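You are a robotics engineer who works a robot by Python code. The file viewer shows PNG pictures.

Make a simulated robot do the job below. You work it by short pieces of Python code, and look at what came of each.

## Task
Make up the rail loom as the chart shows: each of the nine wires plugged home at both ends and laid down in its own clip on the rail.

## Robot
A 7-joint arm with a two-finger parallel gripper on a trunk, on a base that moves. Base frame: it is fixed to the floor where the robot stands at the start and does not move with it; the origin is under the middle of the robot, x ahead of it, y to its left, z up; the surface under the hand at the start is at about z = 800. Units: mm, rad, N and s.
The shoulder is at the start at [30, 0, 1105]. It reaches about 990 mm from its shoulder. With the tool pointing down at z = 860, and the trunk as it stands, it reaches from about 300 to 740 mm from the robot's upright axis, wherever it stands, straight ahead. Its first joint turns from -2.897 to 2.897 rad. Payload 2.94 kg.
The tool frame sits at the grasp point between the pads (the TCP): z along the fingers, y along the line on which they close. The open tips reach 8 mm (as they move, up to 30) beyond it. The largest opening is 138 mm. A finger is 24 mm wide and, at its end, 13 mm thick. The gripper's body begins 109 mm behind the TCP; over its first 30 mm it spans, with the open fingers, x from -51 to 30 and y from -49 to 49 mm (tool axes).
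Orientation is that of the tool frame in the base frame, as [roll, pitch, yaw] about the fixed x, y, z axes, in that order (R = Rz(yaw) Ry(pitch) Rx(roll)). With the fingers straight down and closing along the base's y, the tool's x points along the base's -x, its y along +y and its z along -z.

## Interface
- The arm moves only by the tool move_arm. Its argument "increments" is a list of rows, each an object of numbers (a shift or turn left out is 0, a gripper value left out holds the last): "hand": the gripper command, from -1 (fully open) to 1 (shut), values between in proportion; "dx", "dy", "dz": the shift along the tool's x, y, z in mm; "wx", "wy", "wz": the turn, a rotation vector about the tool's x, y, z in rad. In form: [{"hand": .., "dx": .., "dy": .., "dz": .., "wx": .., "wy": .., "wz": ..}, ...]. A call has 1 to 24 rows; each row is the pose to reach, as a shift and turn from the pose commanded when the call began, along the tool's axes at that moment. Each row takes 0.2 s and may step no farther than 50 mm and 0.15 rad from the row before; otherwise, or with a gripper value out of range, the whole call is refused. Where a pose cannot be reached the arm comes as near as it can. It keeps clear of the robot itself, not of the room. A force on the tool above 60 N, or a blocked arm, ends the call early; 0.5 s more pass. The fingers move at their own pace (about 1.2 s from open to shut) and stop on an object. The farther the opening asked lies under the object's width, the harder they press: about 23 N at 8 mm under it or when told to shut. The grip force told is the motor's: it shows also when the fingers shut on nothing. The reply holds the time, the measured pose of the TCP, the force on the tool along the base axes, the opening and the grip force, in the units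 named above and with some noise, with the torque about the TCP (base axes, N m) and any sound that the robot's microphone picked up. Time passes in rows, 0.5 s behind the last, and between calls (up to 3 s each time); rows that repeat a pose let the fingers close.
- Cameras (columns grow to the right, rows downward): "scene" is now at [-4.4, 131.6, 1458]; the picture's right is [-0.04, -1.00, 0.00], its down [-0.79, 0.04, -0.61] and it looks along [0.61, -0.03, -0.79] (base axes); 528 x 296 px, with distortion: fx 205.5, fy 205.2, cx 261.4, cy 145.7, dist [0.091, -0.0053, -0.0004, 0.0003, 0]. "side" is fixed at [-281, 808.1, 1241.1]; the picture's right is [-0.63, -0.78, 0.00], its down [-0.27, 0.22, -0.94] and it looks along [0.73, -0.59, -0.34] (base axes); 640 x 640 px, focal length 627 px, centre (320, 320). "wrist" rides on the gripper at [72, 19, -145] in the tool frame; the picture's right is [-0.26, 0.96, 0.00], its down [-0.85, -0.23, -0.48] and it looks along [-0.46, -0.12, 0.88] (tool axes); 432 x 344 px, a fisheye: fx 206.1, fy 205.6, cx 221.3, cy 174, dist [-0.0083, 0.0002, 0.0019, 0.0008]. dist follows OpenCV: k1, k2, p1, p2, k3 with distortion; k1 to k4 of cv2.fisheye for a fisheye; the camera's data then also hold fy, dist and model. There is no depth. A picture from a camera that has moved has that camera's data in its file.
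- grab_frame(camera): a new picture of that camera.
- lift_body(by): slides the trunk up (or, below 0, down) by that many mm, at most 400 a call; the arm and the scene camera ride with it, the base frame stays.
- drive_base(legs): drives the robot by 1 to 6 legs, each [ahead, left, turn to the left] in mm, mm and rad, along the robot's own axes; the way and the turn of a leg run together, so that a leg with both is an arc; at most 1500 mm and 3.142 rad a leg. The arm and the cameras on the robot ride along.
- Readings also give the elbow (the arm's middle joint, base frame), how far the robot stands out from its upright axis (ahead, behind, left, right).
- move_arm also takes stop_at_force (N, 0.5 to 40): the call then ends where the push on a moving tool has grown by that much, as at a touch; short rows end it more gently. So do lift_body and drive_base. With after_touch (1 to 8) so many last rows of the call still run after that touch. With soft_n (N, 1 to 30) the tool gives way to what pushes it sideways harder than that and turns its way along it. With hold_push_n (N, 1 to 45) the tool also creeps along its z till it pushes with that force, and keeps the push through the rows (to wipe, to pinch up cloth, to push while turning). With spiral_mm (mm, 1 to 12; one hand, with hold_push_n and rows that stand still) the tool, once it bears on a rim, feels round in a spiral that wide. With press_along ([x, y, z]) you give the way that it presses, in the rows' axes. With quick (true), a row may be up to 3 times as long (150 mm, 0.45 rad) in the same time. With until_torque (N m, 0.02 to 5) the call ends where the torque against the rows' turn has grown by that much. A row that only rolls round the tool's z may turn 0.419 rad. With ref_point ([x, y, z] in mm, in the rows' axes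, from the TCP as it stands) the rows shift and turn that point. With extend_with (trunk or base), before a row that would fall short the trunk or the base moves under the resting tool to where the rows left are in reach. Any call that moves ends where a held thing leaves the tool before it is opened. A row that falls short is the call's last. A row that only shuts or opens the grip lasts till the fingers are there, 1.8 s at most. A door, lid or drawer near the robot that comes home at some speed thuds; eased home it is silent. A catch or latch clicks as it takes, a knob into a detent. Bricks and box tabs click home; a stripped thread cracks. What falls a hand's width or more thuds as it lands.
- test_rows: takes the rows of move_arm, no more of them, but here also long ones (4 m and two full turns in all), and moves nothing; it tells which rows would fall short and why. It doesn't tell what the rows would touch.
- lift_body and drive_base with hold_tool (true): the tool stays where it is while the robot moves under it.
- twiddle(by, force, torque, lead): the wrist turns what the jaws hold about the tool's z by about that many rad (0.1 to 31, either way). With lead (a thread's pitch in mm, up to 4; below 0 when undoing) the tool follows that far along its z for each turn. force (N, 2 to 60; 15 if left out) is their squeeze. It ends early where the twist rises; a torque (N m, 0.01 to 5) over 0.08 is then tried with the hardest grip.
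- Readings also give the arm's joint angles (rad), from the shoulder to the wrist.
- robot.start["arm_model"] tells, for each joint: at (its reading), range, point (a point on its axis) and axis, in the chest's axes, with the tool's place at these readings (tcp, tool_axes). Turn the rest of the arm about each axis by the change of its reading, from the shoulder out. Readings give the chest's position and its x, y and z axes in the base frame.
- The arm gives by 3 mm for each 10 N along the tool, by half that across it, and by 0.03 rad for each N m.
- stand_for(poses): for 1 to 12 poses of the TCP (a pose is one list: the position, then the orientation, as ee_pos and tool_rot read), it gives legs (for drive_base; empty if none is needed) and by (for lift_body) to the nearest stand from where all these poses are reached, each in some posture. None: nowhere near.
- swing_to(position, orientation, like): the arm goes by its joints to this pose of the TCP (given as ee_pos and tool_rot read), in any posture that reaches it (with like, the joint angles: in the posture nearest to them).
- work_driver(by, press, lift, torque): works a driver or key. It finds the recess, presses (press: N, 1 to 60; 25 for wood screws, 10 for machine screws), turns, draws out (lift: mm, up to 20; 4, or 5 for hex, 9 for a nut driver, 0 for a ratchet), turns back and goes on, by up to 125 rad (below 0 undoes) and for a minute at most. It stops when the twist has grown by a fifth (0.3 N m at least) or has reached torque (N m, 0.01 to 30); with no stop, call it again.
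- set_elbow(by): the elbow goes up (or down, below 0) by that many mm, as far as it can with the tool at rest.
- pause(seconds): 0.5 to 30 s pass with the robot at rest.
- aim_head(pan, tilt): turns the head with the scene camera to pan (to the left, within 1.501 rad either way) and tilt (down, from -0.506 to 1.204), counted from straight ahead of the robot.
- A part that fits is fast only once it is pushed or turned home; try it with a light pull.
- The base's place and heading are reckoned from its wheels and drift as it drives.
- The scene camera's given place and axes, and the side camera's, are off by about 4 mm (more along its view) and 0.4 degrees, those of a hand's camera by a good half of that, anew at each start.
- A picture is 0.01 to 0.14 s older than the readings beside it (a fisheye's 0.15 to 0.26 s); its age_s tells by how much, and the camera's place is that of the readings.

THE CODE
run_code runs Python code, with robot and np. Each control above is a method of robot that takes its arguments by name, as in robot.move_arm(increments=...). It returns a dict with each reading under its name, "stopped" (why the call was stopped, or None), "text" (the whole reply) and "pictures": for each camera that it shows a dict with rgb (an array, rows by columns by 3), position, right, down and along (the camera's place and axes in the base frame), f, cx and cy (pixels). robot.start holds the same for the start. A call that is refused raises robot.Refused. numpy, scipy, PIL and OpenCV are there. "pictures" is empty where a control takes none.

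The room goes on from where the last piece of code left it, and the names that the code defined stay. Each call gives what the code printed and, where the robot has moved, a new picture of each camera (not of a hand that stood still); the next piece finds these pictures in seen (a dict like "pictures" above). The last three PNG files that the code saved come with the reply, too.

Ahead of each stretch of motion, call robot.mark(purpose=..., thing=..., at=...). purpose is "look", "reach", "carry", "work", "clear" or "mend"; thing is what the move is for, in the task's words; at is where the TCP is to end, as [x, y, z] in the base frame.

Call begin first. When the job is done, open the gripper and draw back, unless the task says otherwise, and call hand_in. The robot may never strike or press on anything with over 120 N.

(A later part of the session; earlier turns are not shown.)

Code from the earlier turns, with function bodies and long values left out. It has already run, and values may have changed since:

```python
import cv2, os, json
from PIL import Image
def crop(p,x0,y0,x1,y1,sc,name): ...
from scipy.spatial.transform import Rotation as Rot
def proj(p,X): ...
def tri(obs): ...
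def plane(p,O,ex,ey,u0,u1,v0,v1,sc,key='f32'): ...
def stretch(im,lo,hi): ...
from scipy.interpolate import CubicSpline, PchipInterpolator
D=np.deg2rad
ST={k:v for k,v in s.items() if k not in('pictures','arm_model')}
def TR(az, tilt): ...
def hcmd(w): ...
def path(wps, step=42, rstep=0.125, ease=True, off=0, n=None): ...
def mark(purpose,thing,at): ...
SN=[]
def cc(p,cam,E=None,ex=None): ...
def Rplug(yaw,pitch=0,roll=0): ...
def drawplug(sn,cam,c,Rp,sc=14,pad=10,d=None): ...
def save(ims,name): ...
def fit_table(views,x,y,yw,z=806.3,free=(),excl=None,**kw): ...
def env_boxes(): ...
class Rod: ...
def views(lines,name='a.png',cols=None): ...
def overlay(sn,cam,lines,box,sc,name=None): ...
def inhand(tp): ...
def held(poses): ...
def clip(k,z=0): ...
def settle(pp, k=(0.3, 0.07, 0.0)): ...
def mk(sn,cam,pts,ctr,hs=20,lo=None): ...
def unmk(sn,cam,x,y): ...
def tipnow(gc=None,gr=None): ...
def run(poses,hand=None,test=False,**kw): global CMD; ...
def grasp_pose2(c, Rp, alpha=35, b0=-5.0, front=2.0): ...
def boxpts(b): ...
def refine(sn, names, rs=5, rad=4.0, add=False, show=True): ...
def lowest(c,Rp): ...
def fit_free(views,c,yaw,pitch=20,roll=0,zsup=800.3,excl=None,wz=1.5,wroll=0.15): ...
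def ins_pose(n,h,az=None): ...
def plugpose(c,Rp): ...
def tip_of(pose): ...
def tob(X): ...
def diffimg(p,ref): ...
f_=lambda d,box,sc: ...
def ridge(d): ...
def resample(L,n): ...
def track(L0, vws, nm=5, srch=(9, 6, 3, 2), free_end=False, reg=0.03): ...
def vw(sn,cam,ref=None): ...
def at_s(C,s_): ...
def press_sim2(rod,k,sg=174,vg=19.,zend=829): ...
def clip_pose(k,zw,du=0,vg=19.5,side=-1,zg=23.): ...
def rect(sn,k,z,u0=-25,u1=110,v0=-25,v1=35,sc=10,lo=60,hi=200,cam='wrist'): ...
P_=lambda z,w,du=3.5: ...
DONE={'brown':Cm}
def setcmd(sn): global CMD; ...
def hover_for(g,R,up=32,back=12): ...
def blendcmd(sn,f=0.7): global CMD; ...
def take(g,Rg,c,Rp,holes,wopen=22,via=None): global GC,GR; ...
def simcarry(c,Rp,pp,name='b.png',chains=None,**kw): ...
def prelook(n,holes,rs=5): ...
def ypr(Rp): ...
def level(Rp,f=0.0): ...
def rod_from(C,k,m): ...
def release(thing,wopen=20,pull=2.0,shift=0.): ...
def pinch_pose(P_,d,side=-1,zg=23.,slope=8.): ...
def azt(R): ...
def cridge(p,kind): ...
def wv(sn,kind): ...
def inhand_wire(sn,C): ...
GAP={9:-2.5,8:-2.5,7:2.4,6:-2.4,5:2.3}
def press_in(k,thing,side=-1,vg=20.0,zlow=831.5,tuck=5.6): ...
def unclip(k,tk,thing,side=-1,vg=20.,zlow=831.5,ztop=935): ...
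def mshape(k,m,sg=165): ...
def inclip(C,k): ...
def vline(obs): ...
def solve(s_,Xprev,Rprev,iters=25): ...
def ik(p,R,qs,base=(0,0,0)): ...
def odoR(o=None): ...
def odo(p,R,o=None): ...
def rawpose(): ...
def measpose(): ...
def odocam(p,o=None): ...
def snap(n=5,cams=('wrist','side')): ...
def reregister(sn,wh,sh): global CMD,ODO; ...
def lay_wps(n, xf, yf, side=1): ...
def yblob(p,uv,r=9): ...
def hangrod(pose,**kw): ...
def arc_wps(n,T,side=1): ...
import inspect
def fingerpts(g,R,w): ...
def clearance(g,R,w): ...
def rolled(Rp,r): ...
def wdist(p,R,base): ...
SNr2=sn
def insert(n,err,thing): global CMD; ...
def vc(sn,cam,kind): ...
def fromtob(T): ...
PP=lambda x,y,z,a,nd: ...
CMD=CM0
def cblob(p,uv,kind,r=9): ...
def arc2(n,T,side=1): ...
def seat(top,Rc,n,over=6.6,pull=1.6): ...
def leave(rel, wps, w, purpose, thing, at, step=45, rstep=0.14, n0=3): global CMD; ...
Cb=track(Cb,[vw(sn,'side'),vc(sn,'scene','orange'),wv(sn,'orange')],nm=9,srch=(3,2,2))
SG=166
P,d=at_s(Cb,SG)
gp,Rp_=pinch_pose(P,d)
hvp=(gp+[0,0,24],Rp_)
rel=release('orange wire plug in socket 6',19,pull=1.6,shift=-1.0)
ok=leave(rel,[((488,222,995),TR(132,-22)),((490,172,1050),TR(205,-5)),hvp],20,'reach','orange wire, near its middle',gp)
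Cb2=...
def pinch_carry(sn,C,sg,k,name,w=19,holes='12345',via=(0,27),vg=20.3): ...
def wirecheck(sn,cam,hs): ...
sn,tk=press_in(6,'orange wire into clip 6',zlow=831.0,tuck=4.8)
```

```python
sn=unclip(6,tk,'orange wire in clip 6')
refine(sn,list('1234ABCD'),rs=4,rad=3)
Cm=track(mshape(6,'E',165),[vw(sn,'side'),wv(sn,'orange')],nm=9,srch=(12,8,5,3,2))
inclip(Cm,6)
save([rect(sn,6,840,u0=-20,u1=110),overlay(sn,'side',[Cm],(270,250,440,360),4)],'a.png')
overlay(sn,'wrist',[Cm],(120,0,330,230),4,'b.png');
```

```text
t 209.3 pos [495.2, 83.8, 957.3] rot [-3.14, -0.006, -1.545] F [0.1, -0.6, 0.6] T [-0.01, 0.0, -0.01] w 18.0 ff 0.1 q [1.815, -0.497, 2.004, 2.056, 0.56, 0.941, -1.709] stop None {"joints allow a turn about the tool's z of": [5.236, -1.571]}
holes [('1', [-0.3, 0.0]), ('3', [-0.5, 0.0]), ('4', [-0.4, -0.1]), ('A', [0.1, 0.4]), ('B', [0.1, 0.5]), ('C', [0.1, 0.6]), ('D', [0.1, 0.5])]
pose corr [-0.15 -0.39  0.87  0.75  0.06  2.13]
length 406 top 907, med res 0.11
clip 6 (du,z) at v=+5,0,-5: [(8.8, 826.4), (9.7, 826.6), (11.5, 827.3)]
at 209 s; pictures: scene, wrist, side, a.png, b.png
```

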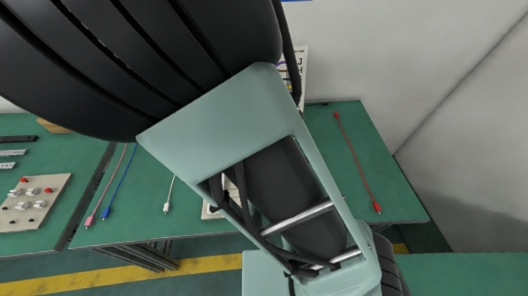

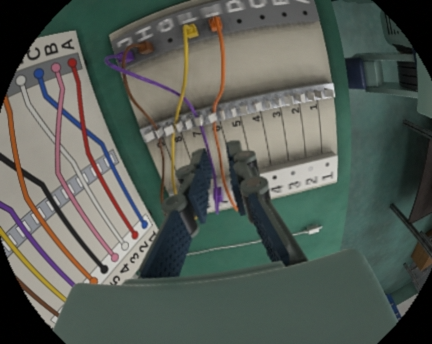

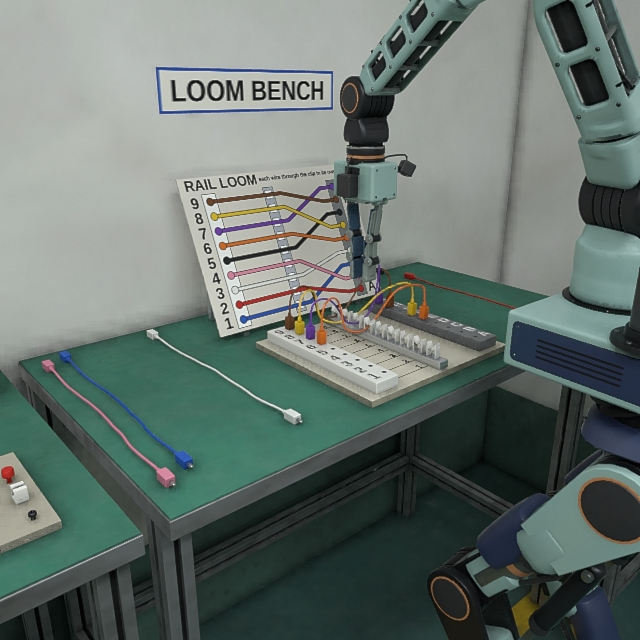

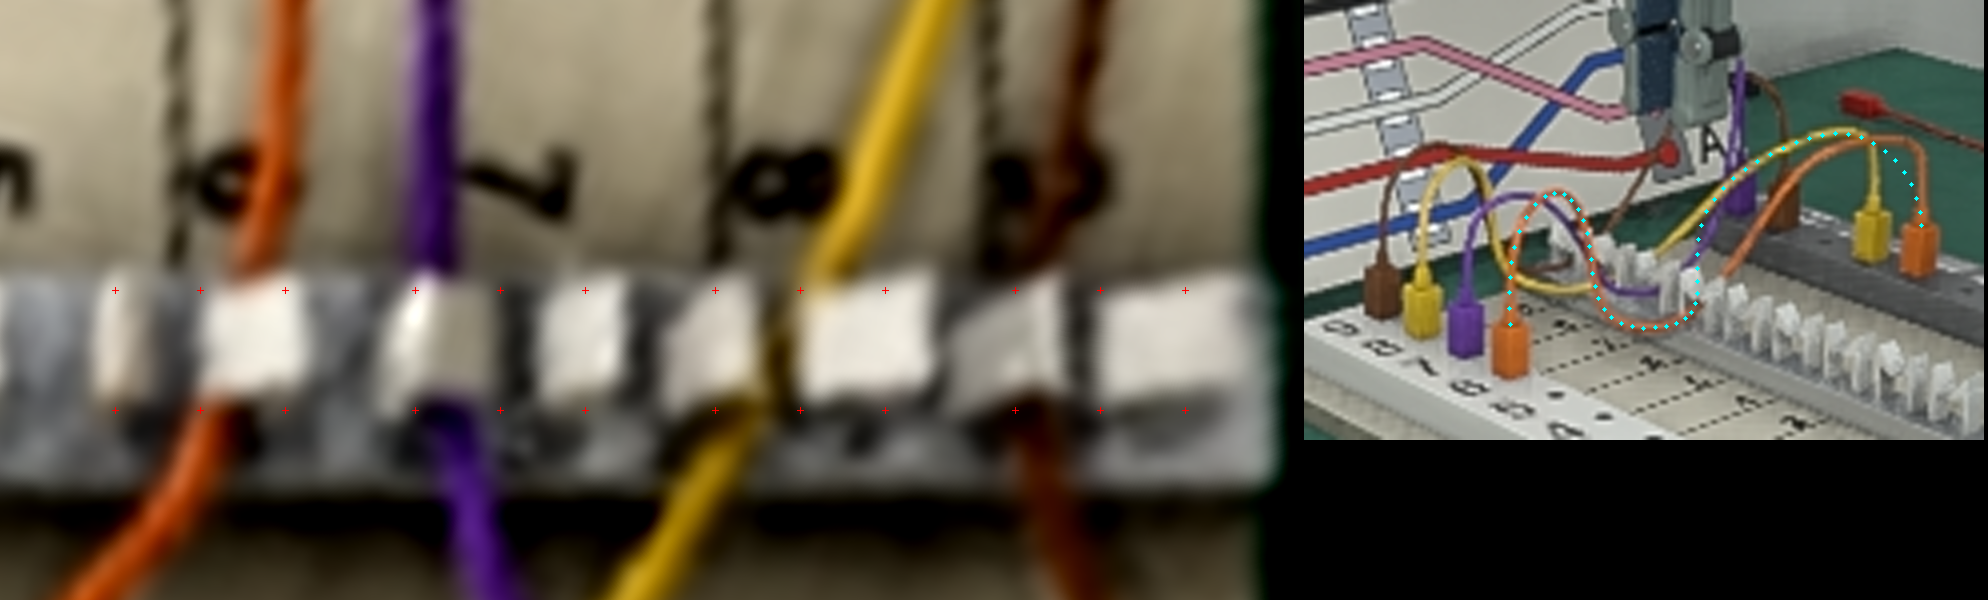

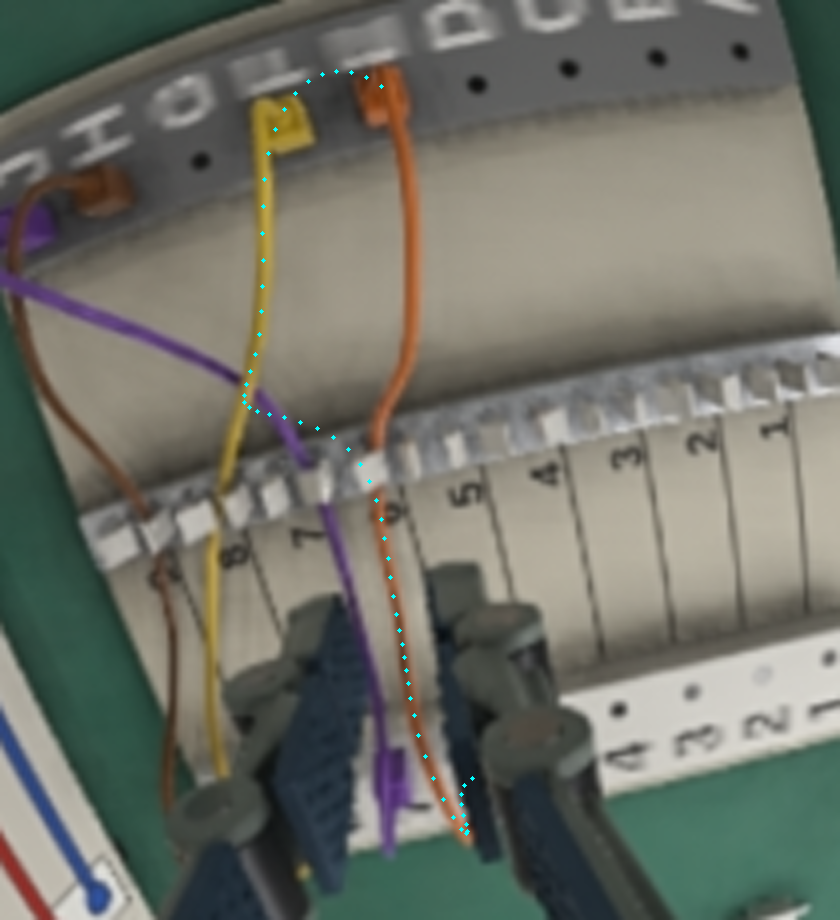

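```python
def curve(Ti,n=80):
    L=fromtob(Ti); S=np.r_[0,np.cumsum(np.linalg.norm(np.diff(L,axis=0),axis=1))]; return CubicSpline(S,L)(np.linspace(0,S[-1],n))
L=curve([(150,114.8,855),(150,113,880),(152,98,904),(156,76,896),(159,55,858),(158,30,834),(155,8,831),(150,-8,837),(136,-30,856),(125,-55,882),(120,-80,900),(119,-105,897),(120,-114,875),(120,-114.8,855)])
Cm=track(L,[vc(sn,'side','orange'),wv(sn,'orange')],nm=11,srch=(6,4,3,2)); inclip(Cm,6); DONE['orange']=Cm
def prof(C,vs=(90,70,50,35,20,8,0,-8,-20,-35,-50,-70,-90,-105)):
    T=np.array([tob(x) for x in resample(C,300)[0]]); print([(v,T[np.argmin(np.abs(T[:,1]-v))][[0,2]].round(0).tolist()) for v in vs])
prof(Cm)
save([overlay(sn,'side',[Cm],(270,250,440,360),4),overlay(sn,'wrist',[Cm],(120,0,330,230),2)],'a.png')
s3=[s for s in SN if 'scene' in s][-9:]
ims=[]
for s in (SNr2,):
    ims.append(mk(s,'scene',[np.array([817,-272,806.]),np.array([795,-80,800.]),np.array([851,-272,800.]),np.array([838,-272,800.])],np.array([800,-230,806.]),35))
    ims.append(mk(s,'side',[np.array([817,-272,806.]),np.array([851,-272,800.]),np.array([838,-272,800.])],np.array([800,-272,806.]),35))
save(ims,'b.png')
```

```text
length 392 top 907, med res 0.07
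clip 6 (du,z) at v=+5,0,-5: [(5.3, 830.5), (3.9, 833.9), (2.4, 838.0)]
[(90, [155.0, 907.0]), (70, [158.0, 896.0]), (50, [160.0, 843.0]), (35, [160.0, 832.0]), (20, [158.0, 827.0]), (8, [156.0, 829.0]), (0, [154.0, 834.0]), (-8, [152.0, 841.0]), (-20, [145.0, 858.0]), (-35, [134.0, 885.0]), (-50, [129.0, 901.0]), (-70, [123.0, 907.0]), (-90, [121.0, 905.0]), (-105, [120.0, 898.0])]
at 209 s; pictures: a.png, b.png
```

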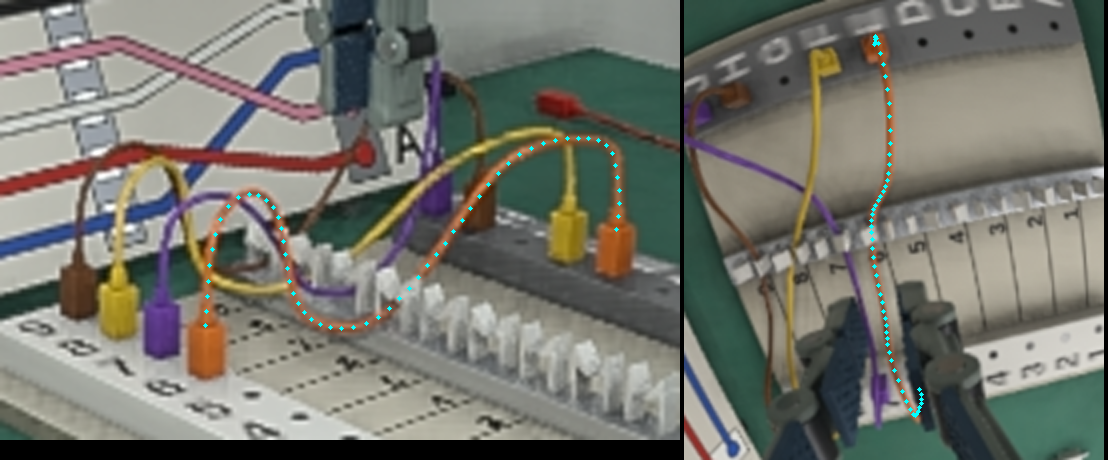

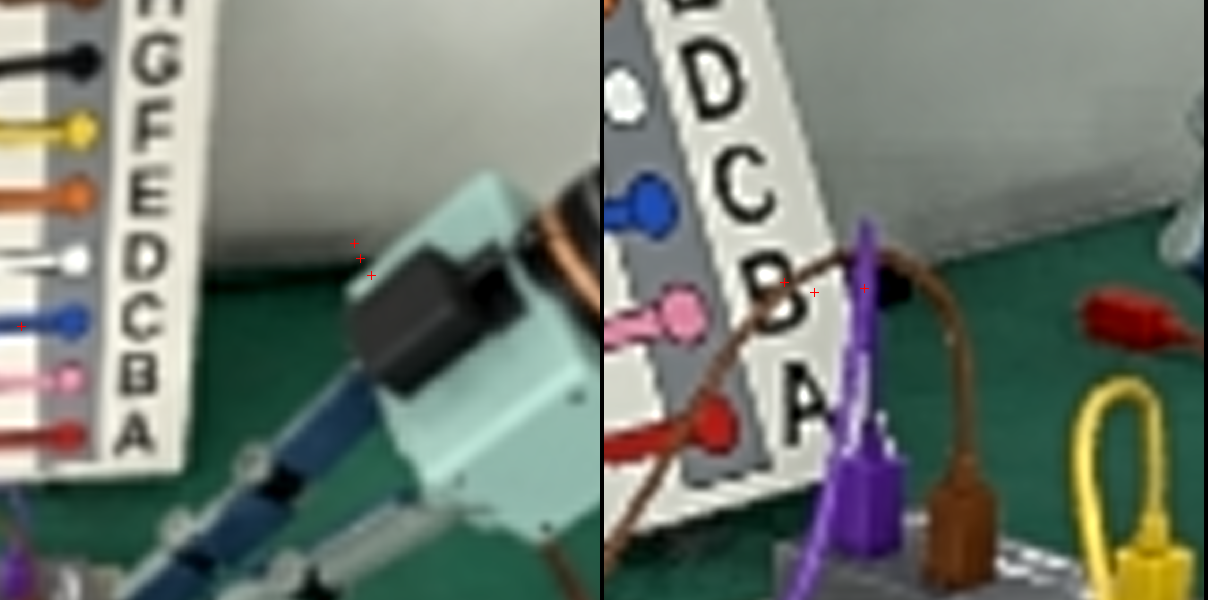

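```python
def black_pose(c,yaw,lean=11,w=18,clear=1.3,back=0.):
    Rp=Rplug(D(yaw)); R=Rot.from_rotvec(Rp[:,0]*D(lean)).as_matrix()@TR(yaw,0)
    if R[0,2]<0: R=Rot.from_rotvec(-Rp[:,0]*D(lean)).as_matrix()@TR(yaw,0)
    g=np.array(c)-Rp[:,0]*back-R[:,2]*28
    g=g-R[:,2]*((800+clear-fingerpts(g,R,w)[:,2].min())/-R[2,2])
    return g,R
cB=np.array([817,-273,806.3]); g,Rg=black_pose(cB,-88); print(g,Rg.round(2))
Rh=black_pose(cB,-88,14)[1]; hv=(g-Rh[:,2]*62,Rh); print(hv[0])
pp=settle(path([((520,-70,1000),TR(-89,0)),((660,-262,985),black_pose(cB,-88,10)[1]),hv],step=45,rstep=0.14),(0.25,0,0,0))
t_=run(pp,hand=hcmd(18),test=True); print(len(pp),t_)
if t_.startswith('every'):
    mark('reach','plug of the black wire behind the chart',g)
    run(pp,hand=hcmd(18))
    sn=snap(10,cams=('wrist','side','scene'))
    print('read-cmd',sn['pose'][0]-CMD[0], ST['elbow'])
    im=stretch(plane(cc(sn['wrist'],'wrist'),np.array([817,-273,803.]),np.array([0,-1.,0]),np.array([1.,0,0]),-300,120,-140,80,3.5),0,160).copy()
    for y in range(-350,0,50):
        for x in (700,750,800,850): cv2.drawMarker(im,(int((-(y+273)+300)*3.5),int((80-(x-817))*3.5)),(255,0,0),cv2.MARKER_CROSS,8,1)
    Image.fromarray(im).save('a.png')
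```

```text
[ 811.82 -273.18  832.98] [[ 0.03 -0.98  0.19]
 [-1.   -0.03  0.01]
 [-0.   -0.19 -0.98]]
[ 796.83 -273.7   893.14]
17 would fall short: row 13, 14, 15, 16, 17 (row 13: joint 1 at its end (1 is at the shoulder); short by 36.0 mm and 0.017 rad; another posture of the arm reaches the last pose; with extend_with the robot looks for a place from which the rows are in reach)
at 209 s; pictures: scene, wrist, side
```

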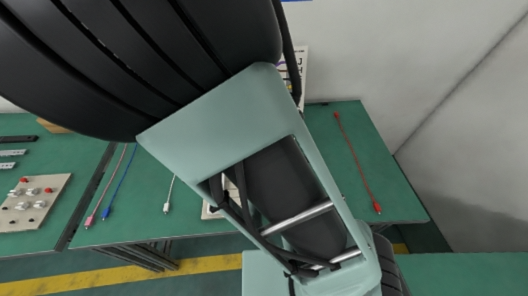

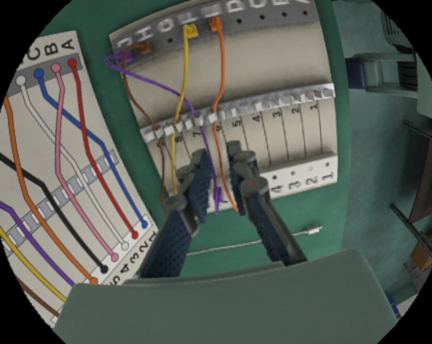

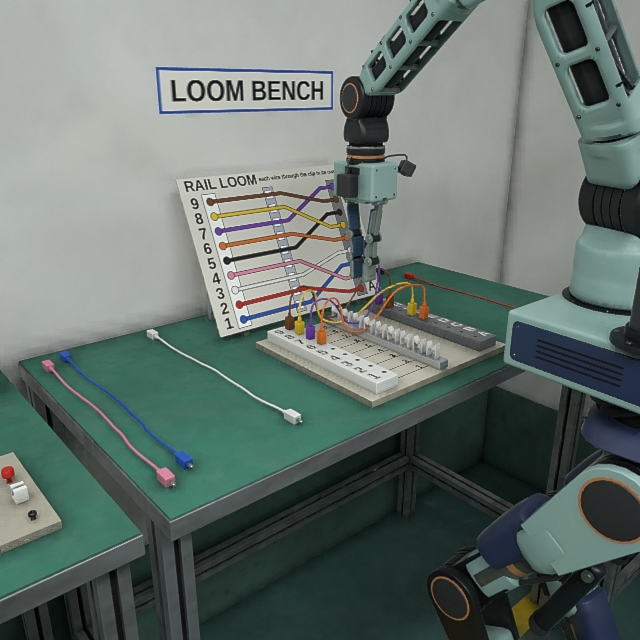

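```python
R10=black_pose(cB,-88,10)[1]
cands={'a':[((455,-60,1010),TR(-89,-8)),((500,-215,1010),TR(-89,-8)),((670,-268,980),R10),hv],
'b':[((435,-70,1020),TR(-89,-12)),((470,-220,1020),TR(-89,-10)),((670,-268,980),R10),hv],
'c':[((480,-70,1010),TR(-89,-5)),((540,-220,1005),TR(-89,-3)),((690,-268,970),R10),hv]}
PPs={}
for k_,w in cands.items():
    PPs[k_]=settle(path(w,step=45,rstep=0.14),(0.25,0,0,0)); print(k_,len(PPs[k_]),run(PPs[k_],hand=hcmd(18),test=True))
```

```text
a 19 would fall short: row 15, 16, 17, 18, 19 (row 15: joint 1 at its end (1 is at the shoulder); short by 42.0 mm and 0.017 rad; another posture of the arm reaches the last pose; with extend_with the robot looks for a place from which the rows are in reach)
b 20 every row is in reach
c 18 would fall short: row 14, 15, 16, 17, 18 (row 14: joint 1 at its end (1 is at the shoulder); short by 42.0 mm and 0.017 rad; another posture of the arm reaches the last pose; with extend_with the robot looks for a place from which the rows are in reach)
at 209 s; pictures: scene, wrist, side
```

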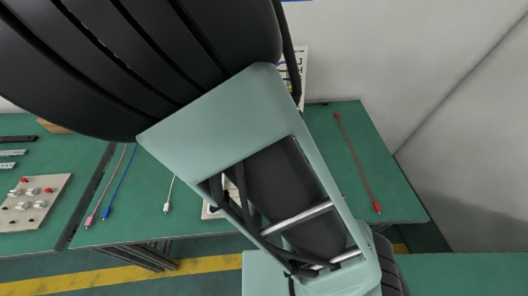

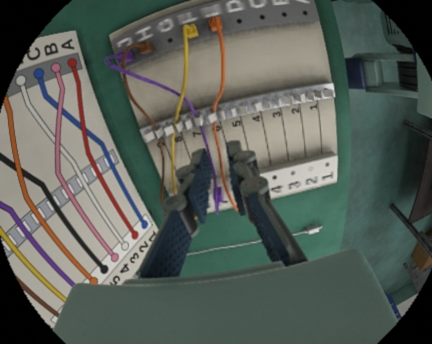

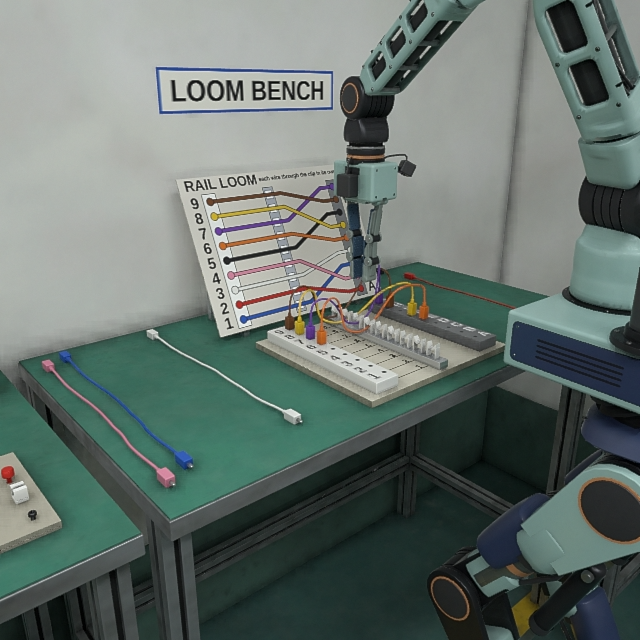

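```python
mark('reach','plug of the black wire behind the chart',g)
r=run(PPs['b'],hand=hcmd(18))
sn=snap(10,cams=('wrist','side','scene'))
print('read-cmd',sn['pose'][0]-CMD[0], ST['elbow'])
def backview(sn,name='a.png',z=803.,y0=27,hi=160):
    im=stretch(plane(cc(sn['wrist'],'wrist'),np.array([817,-273,z]),np.array([0,-1.,0]),np.array([1.,0,0]),-(y0+273),120,-140,80,3.5),0,hi).copy()
    for y in range(-350,y0,50):
        for x in (700,750,800,850): cv2.drawMarker(im,(int((-(y+273)+(y0+273))*3.5),int((80-(x-817))*3.5)),(255,0,0),cv2.MARKER_CROSS,8,1)
    Image.fromarray(im).save(name)
backview(sn)
```

```text
t 213.8 pos [797.9, -273.6, 894.3] rot [-2.9, 0.001, -1.537] F [0.5, -0.7, -0.4] T [0.03, 0.04, -0.04] w 18.0 ff 0.0 q [0.681, 1.103, 0.791, 1.044, -0.73, 1.005, -1.585] stop None {'mean force': [0.28, 0.01, -0.51], "joints allow a turn about the tool's z of": [5.236, -1.571]}
read-cmd [-0.56 -0.83  1.16] [391.2, -260.6, 1242.6]
at 214 s; pictures: scene, wrist, side, a.png
```

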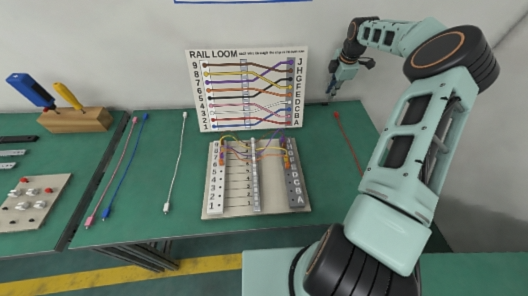

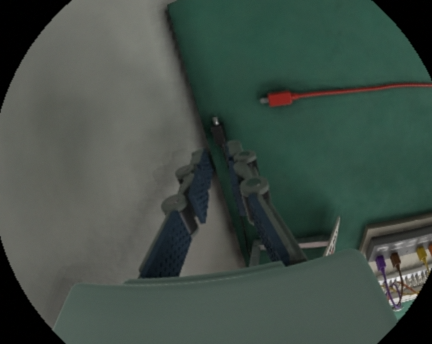

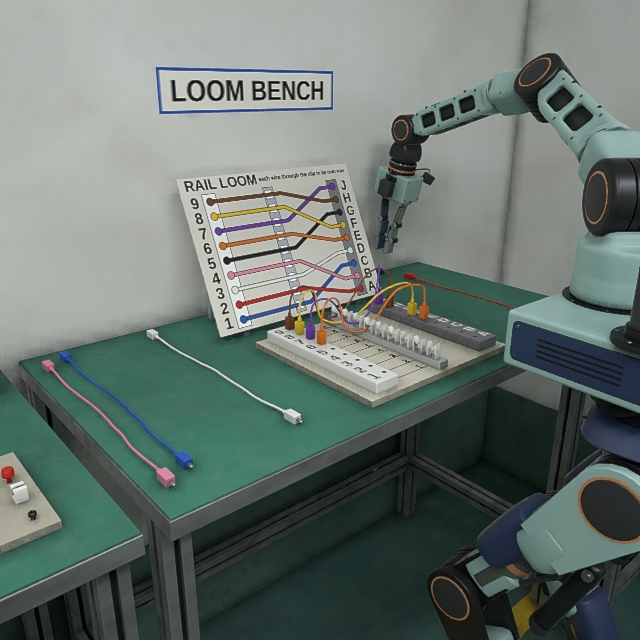

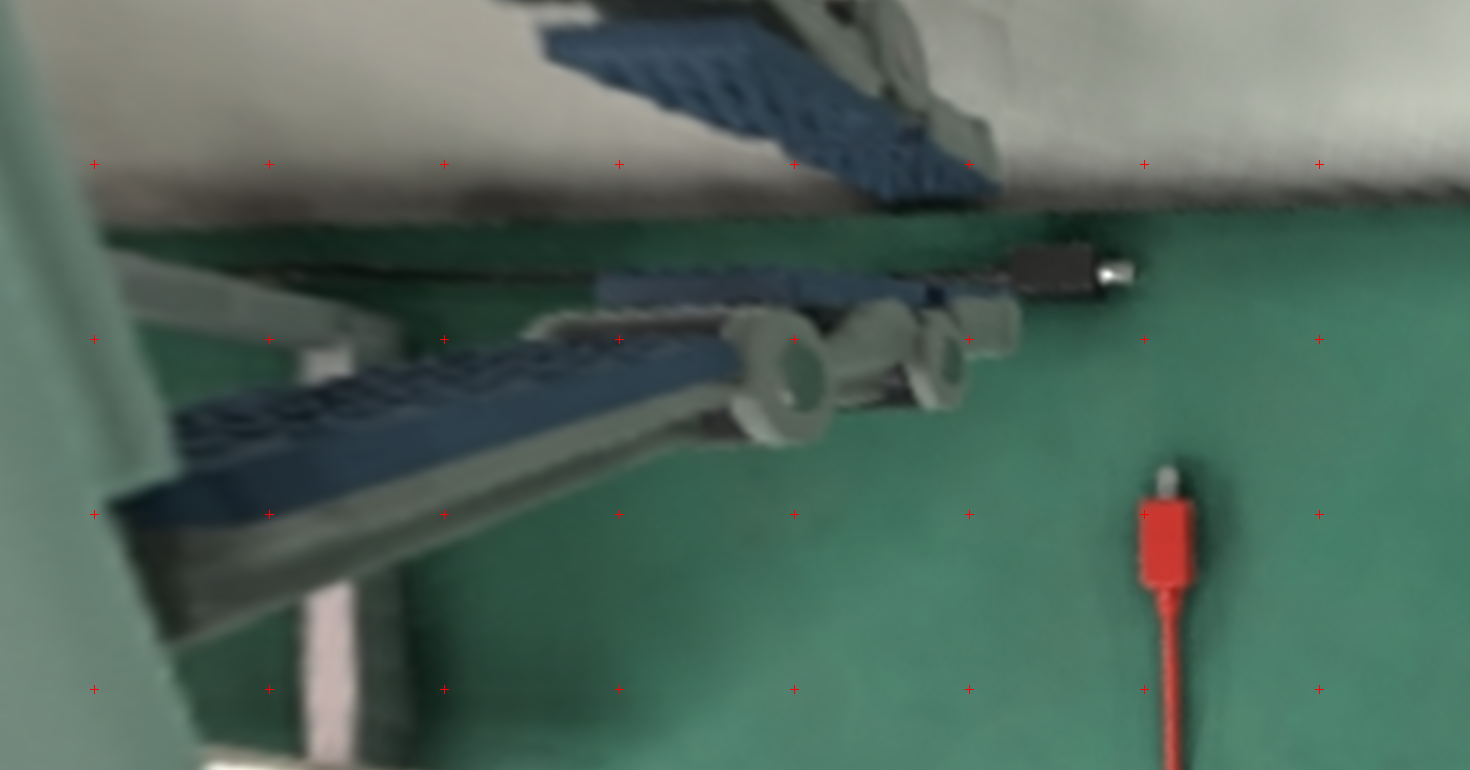

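```python
crop(sn['scene'],185,0,345,30,8,'c.png'); crop(sn['side'],150,60,345,120,7,'b.png')
for a,b in (((160.5,112),(199,2.5)),((332,108.5),(332,0.5))):
    print(tri([(cc(sn['side'],'side'),np.array(a)),(cc(sn['scene'],'scene'),np.array(b))]))
c,Rp,yw=fit_table([(sn,'wrist')],819,-274,D(-89))
save([drawplug(sn,'wrist',c,Rp,pad=14),drawplug(sn,'side',c,Rp,pad=14),drawplug(sn,'scene',c,Rp,pad=10)],'a.png')
```

```text
(array([ 922.92,  230.32, 1188.63]), array([ 2.52,  5.12, -3.47, -6.64]))
(array([ 918.83, -211.22, 1187.33]), array([ 3.24,  4.39, -3.63, -5.94]))
plug [ 817.03 -276.52  806.3 ] yaw -88.2 pitch 0.0 roll 0.0 rms 2.6
at 214 s; pictures: c.png, b.png, a.png
```

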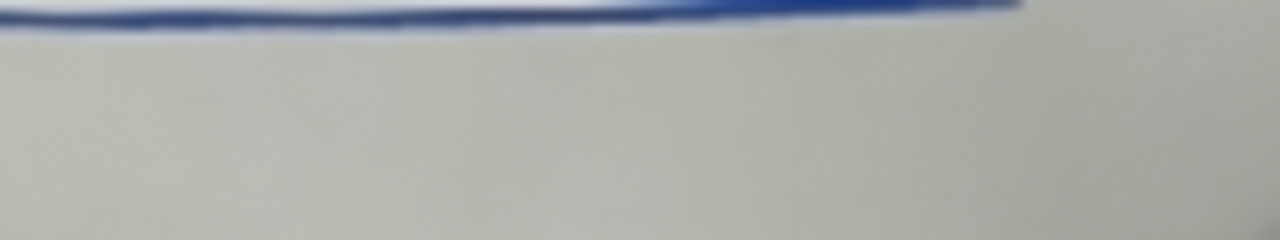

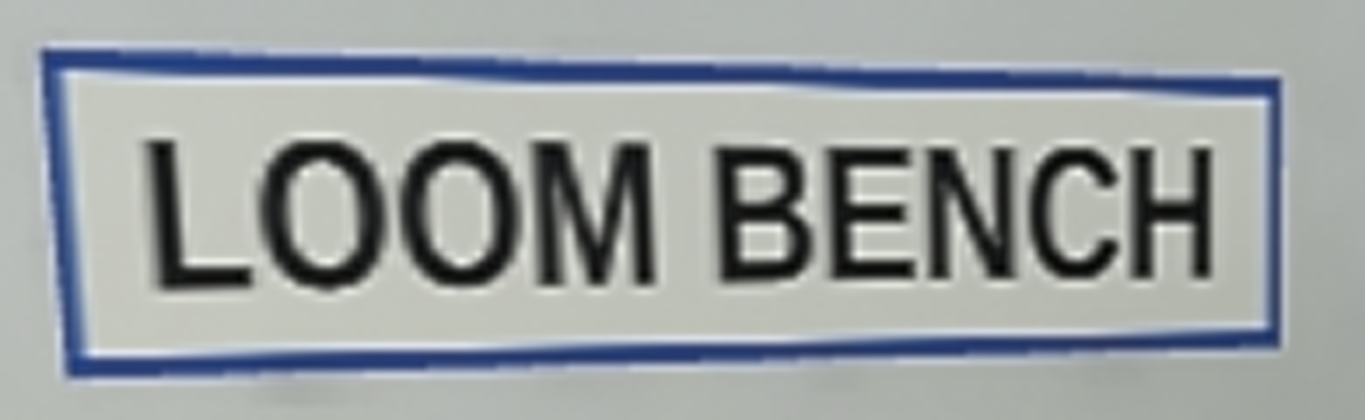

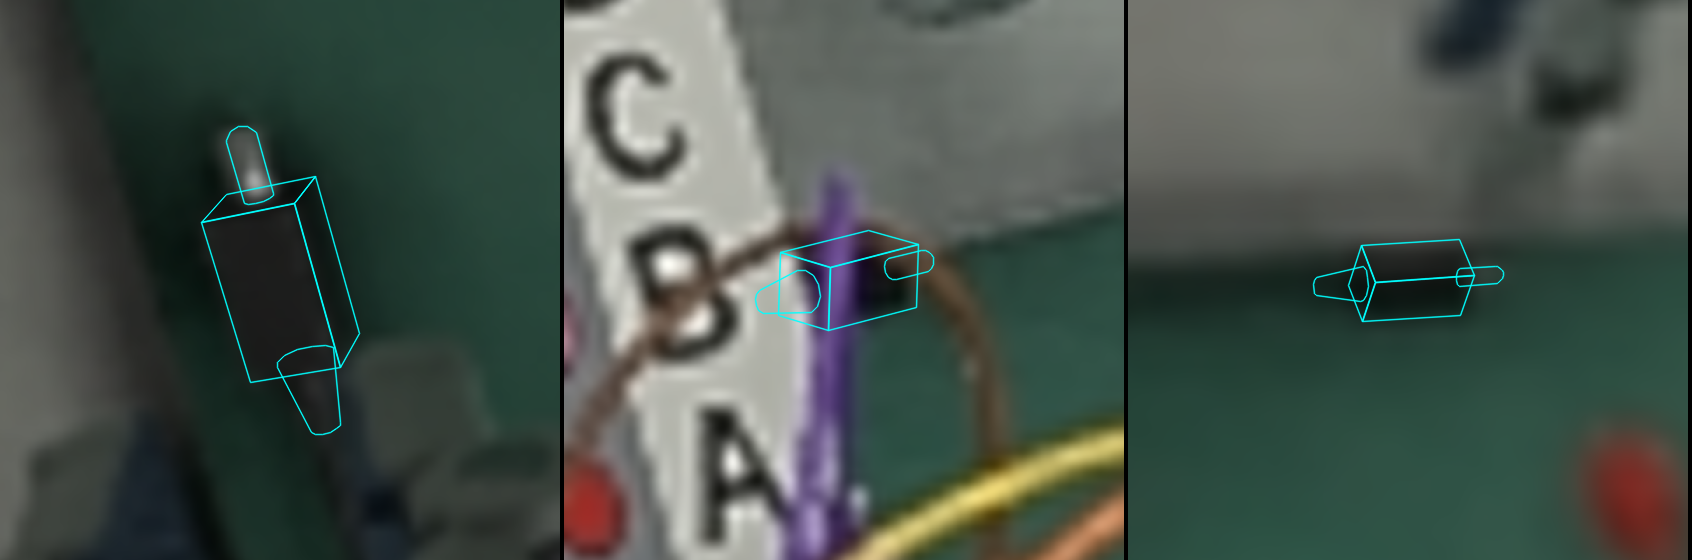

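```python
print(tri([(cc(sn['side'],'side'),np.array((332.4,109.3))),(cc(sn['scene'],'scene'),np.array((312.3,1.5)))]))
cB,RB,ywB=c,Rp,yw
g,Rg=black_pose(cB,ywB,lean=12,w=18,clear=1.2); print(g,Rg.round(2))
print('plug in tool',(cB-g)@Rg,'body corner',g+Rg@[0,-49,-109],g+Rg@[0,49,-109])
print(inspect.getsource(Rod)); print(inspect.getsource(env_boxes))
```

```text
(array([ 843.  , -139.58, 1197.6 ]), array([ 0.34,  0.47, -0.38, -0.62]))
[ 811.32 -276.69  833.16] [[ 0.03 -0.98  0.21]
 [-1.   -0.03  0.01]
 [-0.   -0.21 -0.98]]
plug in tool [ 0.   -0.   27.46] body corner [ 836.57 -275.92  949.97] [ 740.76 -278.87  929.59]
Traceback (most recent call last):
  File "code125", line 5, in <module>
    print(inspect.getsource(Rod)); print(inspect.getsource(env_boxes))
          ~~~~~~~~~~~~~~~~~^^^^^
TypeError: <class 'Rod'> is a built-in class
at 214 s; pictures: none, as the robot has not moved
```

```python
blendcmd(sn)
g,Rg=black_pose(cB,ywB,lean=13,w=21,clear=1.0); g=g+Rg[:,1]*0.4
print(g,(cB-g)@Rg)
pp=settle(path([(g-Rg[:,2]*16,Rg),(g,Rg)],step=20),(0.2,0.0))
r=run([(p,R,hcmd(21)) for p,R in pp]+[(g,Rg,1.0)])
sn=snap(8); print('pose-cmd',sn['pose'][0]-CMD[0]); blendcmd(sn)
GC=(cB-CMD[0])@CMD[1]; GC[1]=0.2; GR=inhand(0); print(GC)
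save([drawplug(sn,'wrist',*held([sn['pose']])[0],pad=24)],'a.png'); backview(sn,'b.png',hi=130)
```

```text
[ 810.34 -276.72  833.48] [-0.   -0.4  27.99]
t 215.9 pos [811.8, -275.1, 834.7] rot [-2.911, -0.001, -1.534] F [-0.6, -0.8, 0.4] T [0.02, -0.03, 0.02] w 14.0 ff 22.3 q [0.625, 1.234, 0.754, 0.93, -0.754, 0.983, -1.609] stop None {"joints allow a turn about the tool's z of": [5.061, -1.396]}
pose-cmd [-0.18  0.65  1.22]
[ 0.46  0.2  28.84]
at 216 s; pictures: scene, wrist, side, a.png, b.png
```

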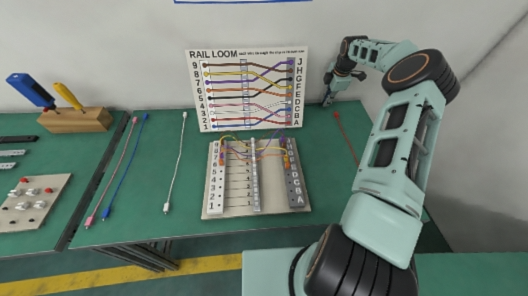

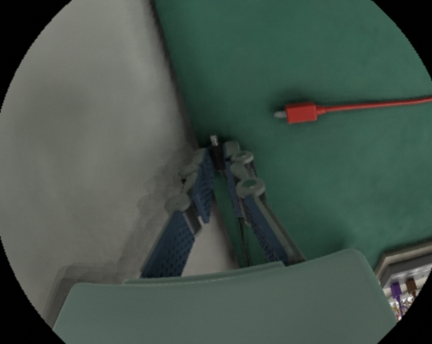

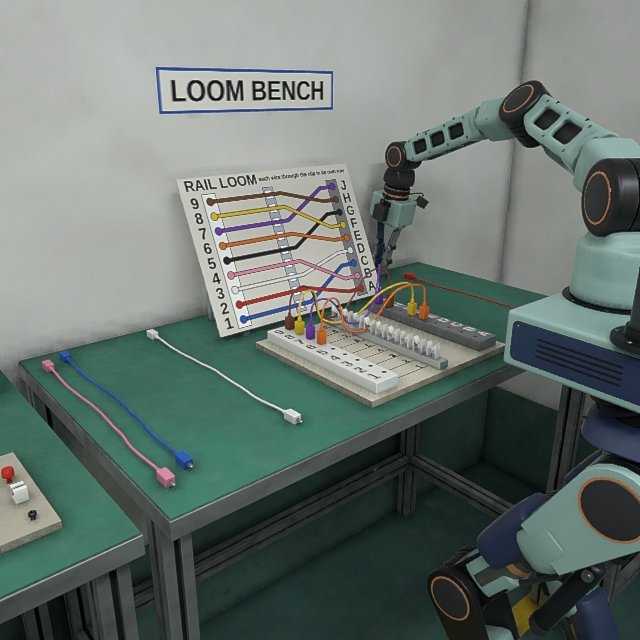

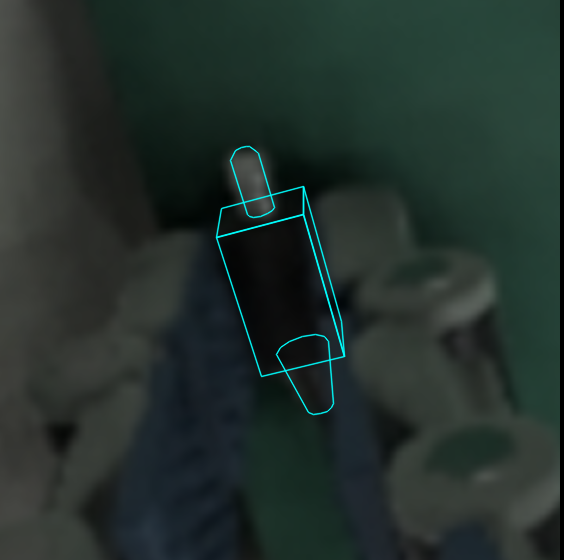

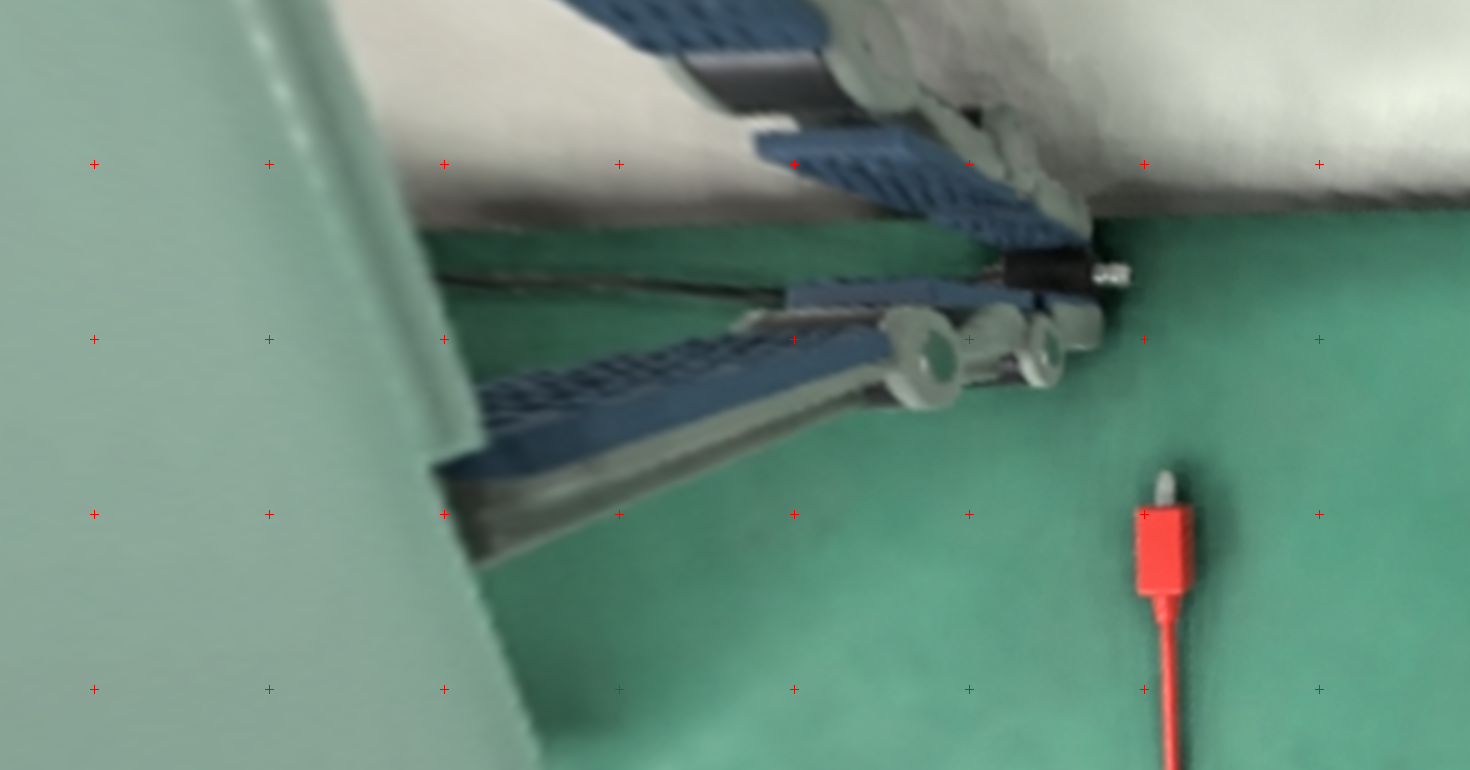

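```python
def BR(az,lean,tilt): return Rot.from_euler('y',-D(lean)).as_matrix()@TR(az,tilt)
def BPo(c,R): return np.array(c,float)-R@GC,R
print((BR(-88.2,13,0).T@CMD[1]).round(2))
wA=[BPo((817,-292,838),BR(-88,14,3)),BPo((817,-352,945),BR(-88,20,15)),BPo((817,-405,1085),BR(-88,27,25))]
ppA=settle(path(wA,step=36,rstep=0.12))
print(len(ppA),run(ppA,hand=1.0,test=True))
CM0=CMD; CMD=wA[-1]
wB=[BPo((740,-345,1140),BR(-105,18,30)),BPo((610,-250,1130),BR(-150,5,28)),BPo((480,-218,1010),BR(-177,0,18)),BPo((408,-215,870),BR(-180,0,3)),BPo((396,-215,812),BR(-180,0,0))]
ppB=settle(path(wB,step=40,rstep=0.12)); CMD=CM0
rod=Rod(cB,RB); rod.boxes=list(rod.boxes)+[(np.array([732,-80,807.]),np.eye(3),np.array([72,9,7.])),(np.array([797,-80,940.]),np.eye(3),np.array([7,9,140.]))]
for i in range(4): rod.step()
tr=[]; rod.follow(held(ppA),ds=8,tr=tr); print(rod.info()); rod.follow(held(ppB),ds=8,tr=tr); print(rod.info())
views(tr[::2]+tr[-1:]+[np.array([[323,-317,806],[530,-310,803],[740,-305,806.]])],'b.png')
```

```text
[[ 1.    0.   -0.01]
 [-0.    1.   -0.  ]
 [ 0.01  0.    1.  ]]
12 every row is in reach
plug2 [817. -98. 810.] yaw 93 nose-down 24 roll -1 top 1081 twist 18
plug2 [ 798. -104.  807.] yaw 22 nose-down -3 roll 0 top 812 twist -1
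at 216 s; pictures: scene, wrist, side, b.png
```

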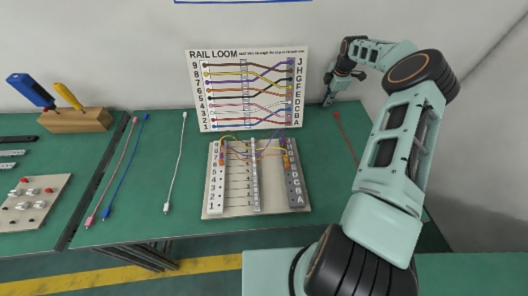

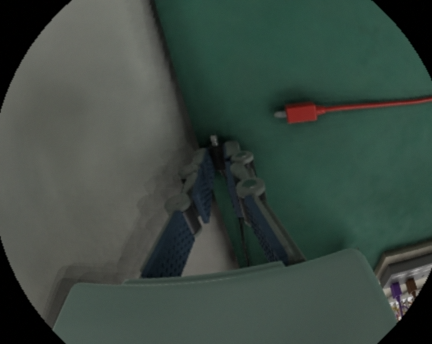

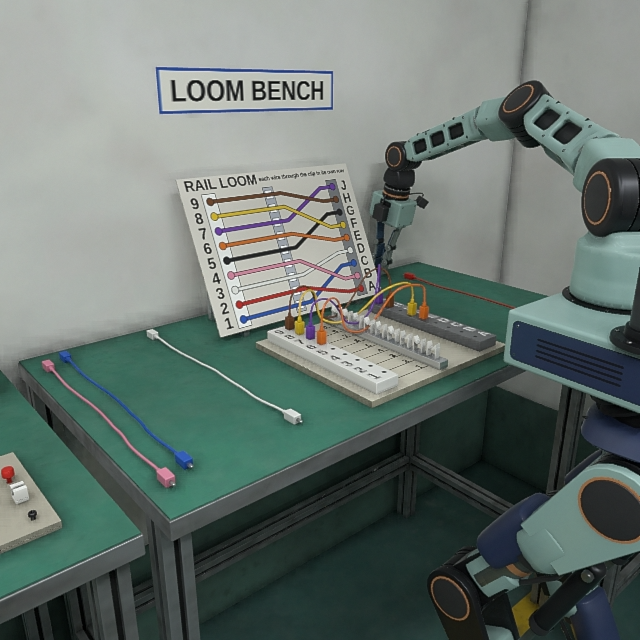

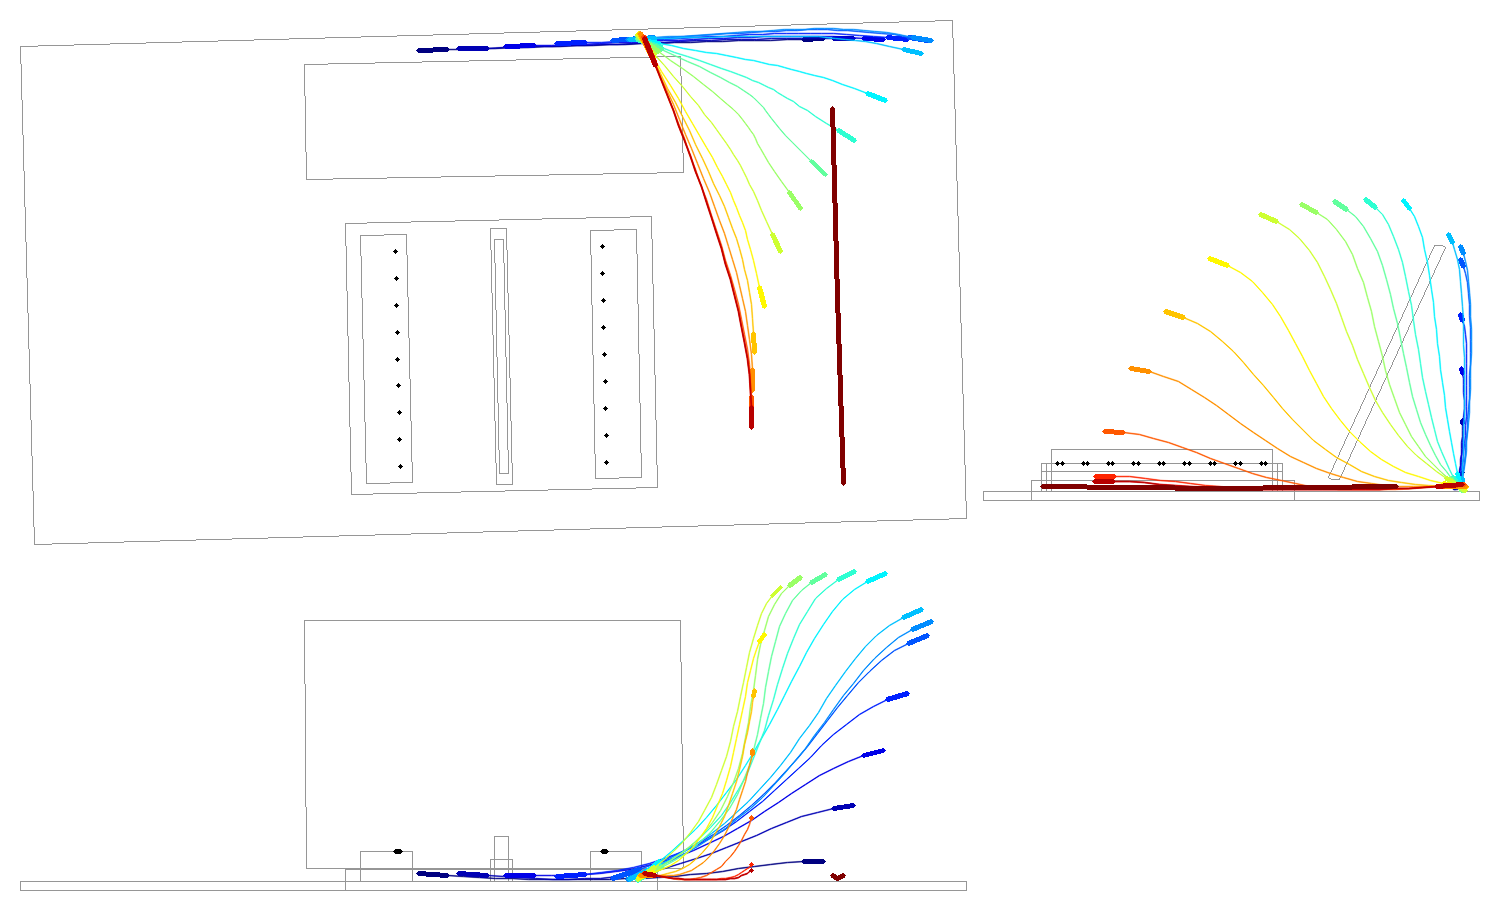

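```python
wA=[BPo((817,-292,838),BR(-88,14,3)),BPo((816,-355,950),BR(-88,20,15)),BPo((815,-400,1080),BR(-88,26,24)),BPo((808,-402,1158),BR(-88,29,28))]
ppA=settle(path(wA,step=34,rstep=0.12))
t_=run(ppA,hand=1.0,test=True); print(len(ppA),t_)
if t_.startswith('every'):
    mark('carry','black wire, out from behind the chart',wA[-1][0])
    run(ppA,hand=1.0)
    sn=snap(8,cams=('wrist','side','scene'))
    crop(sn['wrist'],130,100,400,300,4,'a.png'); crop(sn['scene'],270,0,420,150,6,'b.png')
```

```text
14 every row is in reach
t 219.0 pos [798.2, -387.4, 1180.0] rot [-2.578, -0.437, -1.787] F [1.1, -1.0, 0.7] T [-0.03, -0.01, -0.01] w 14.0 ff 23.3 q [0.661, 0.696, 0.667, 1.009, -0.908, 1.038, -1.45] stop None {"joints allow a turn about the tool's z of": [4.712, -1.571]}
at 219 s; pictures: scene, wrist, side, a.png, b.png
```

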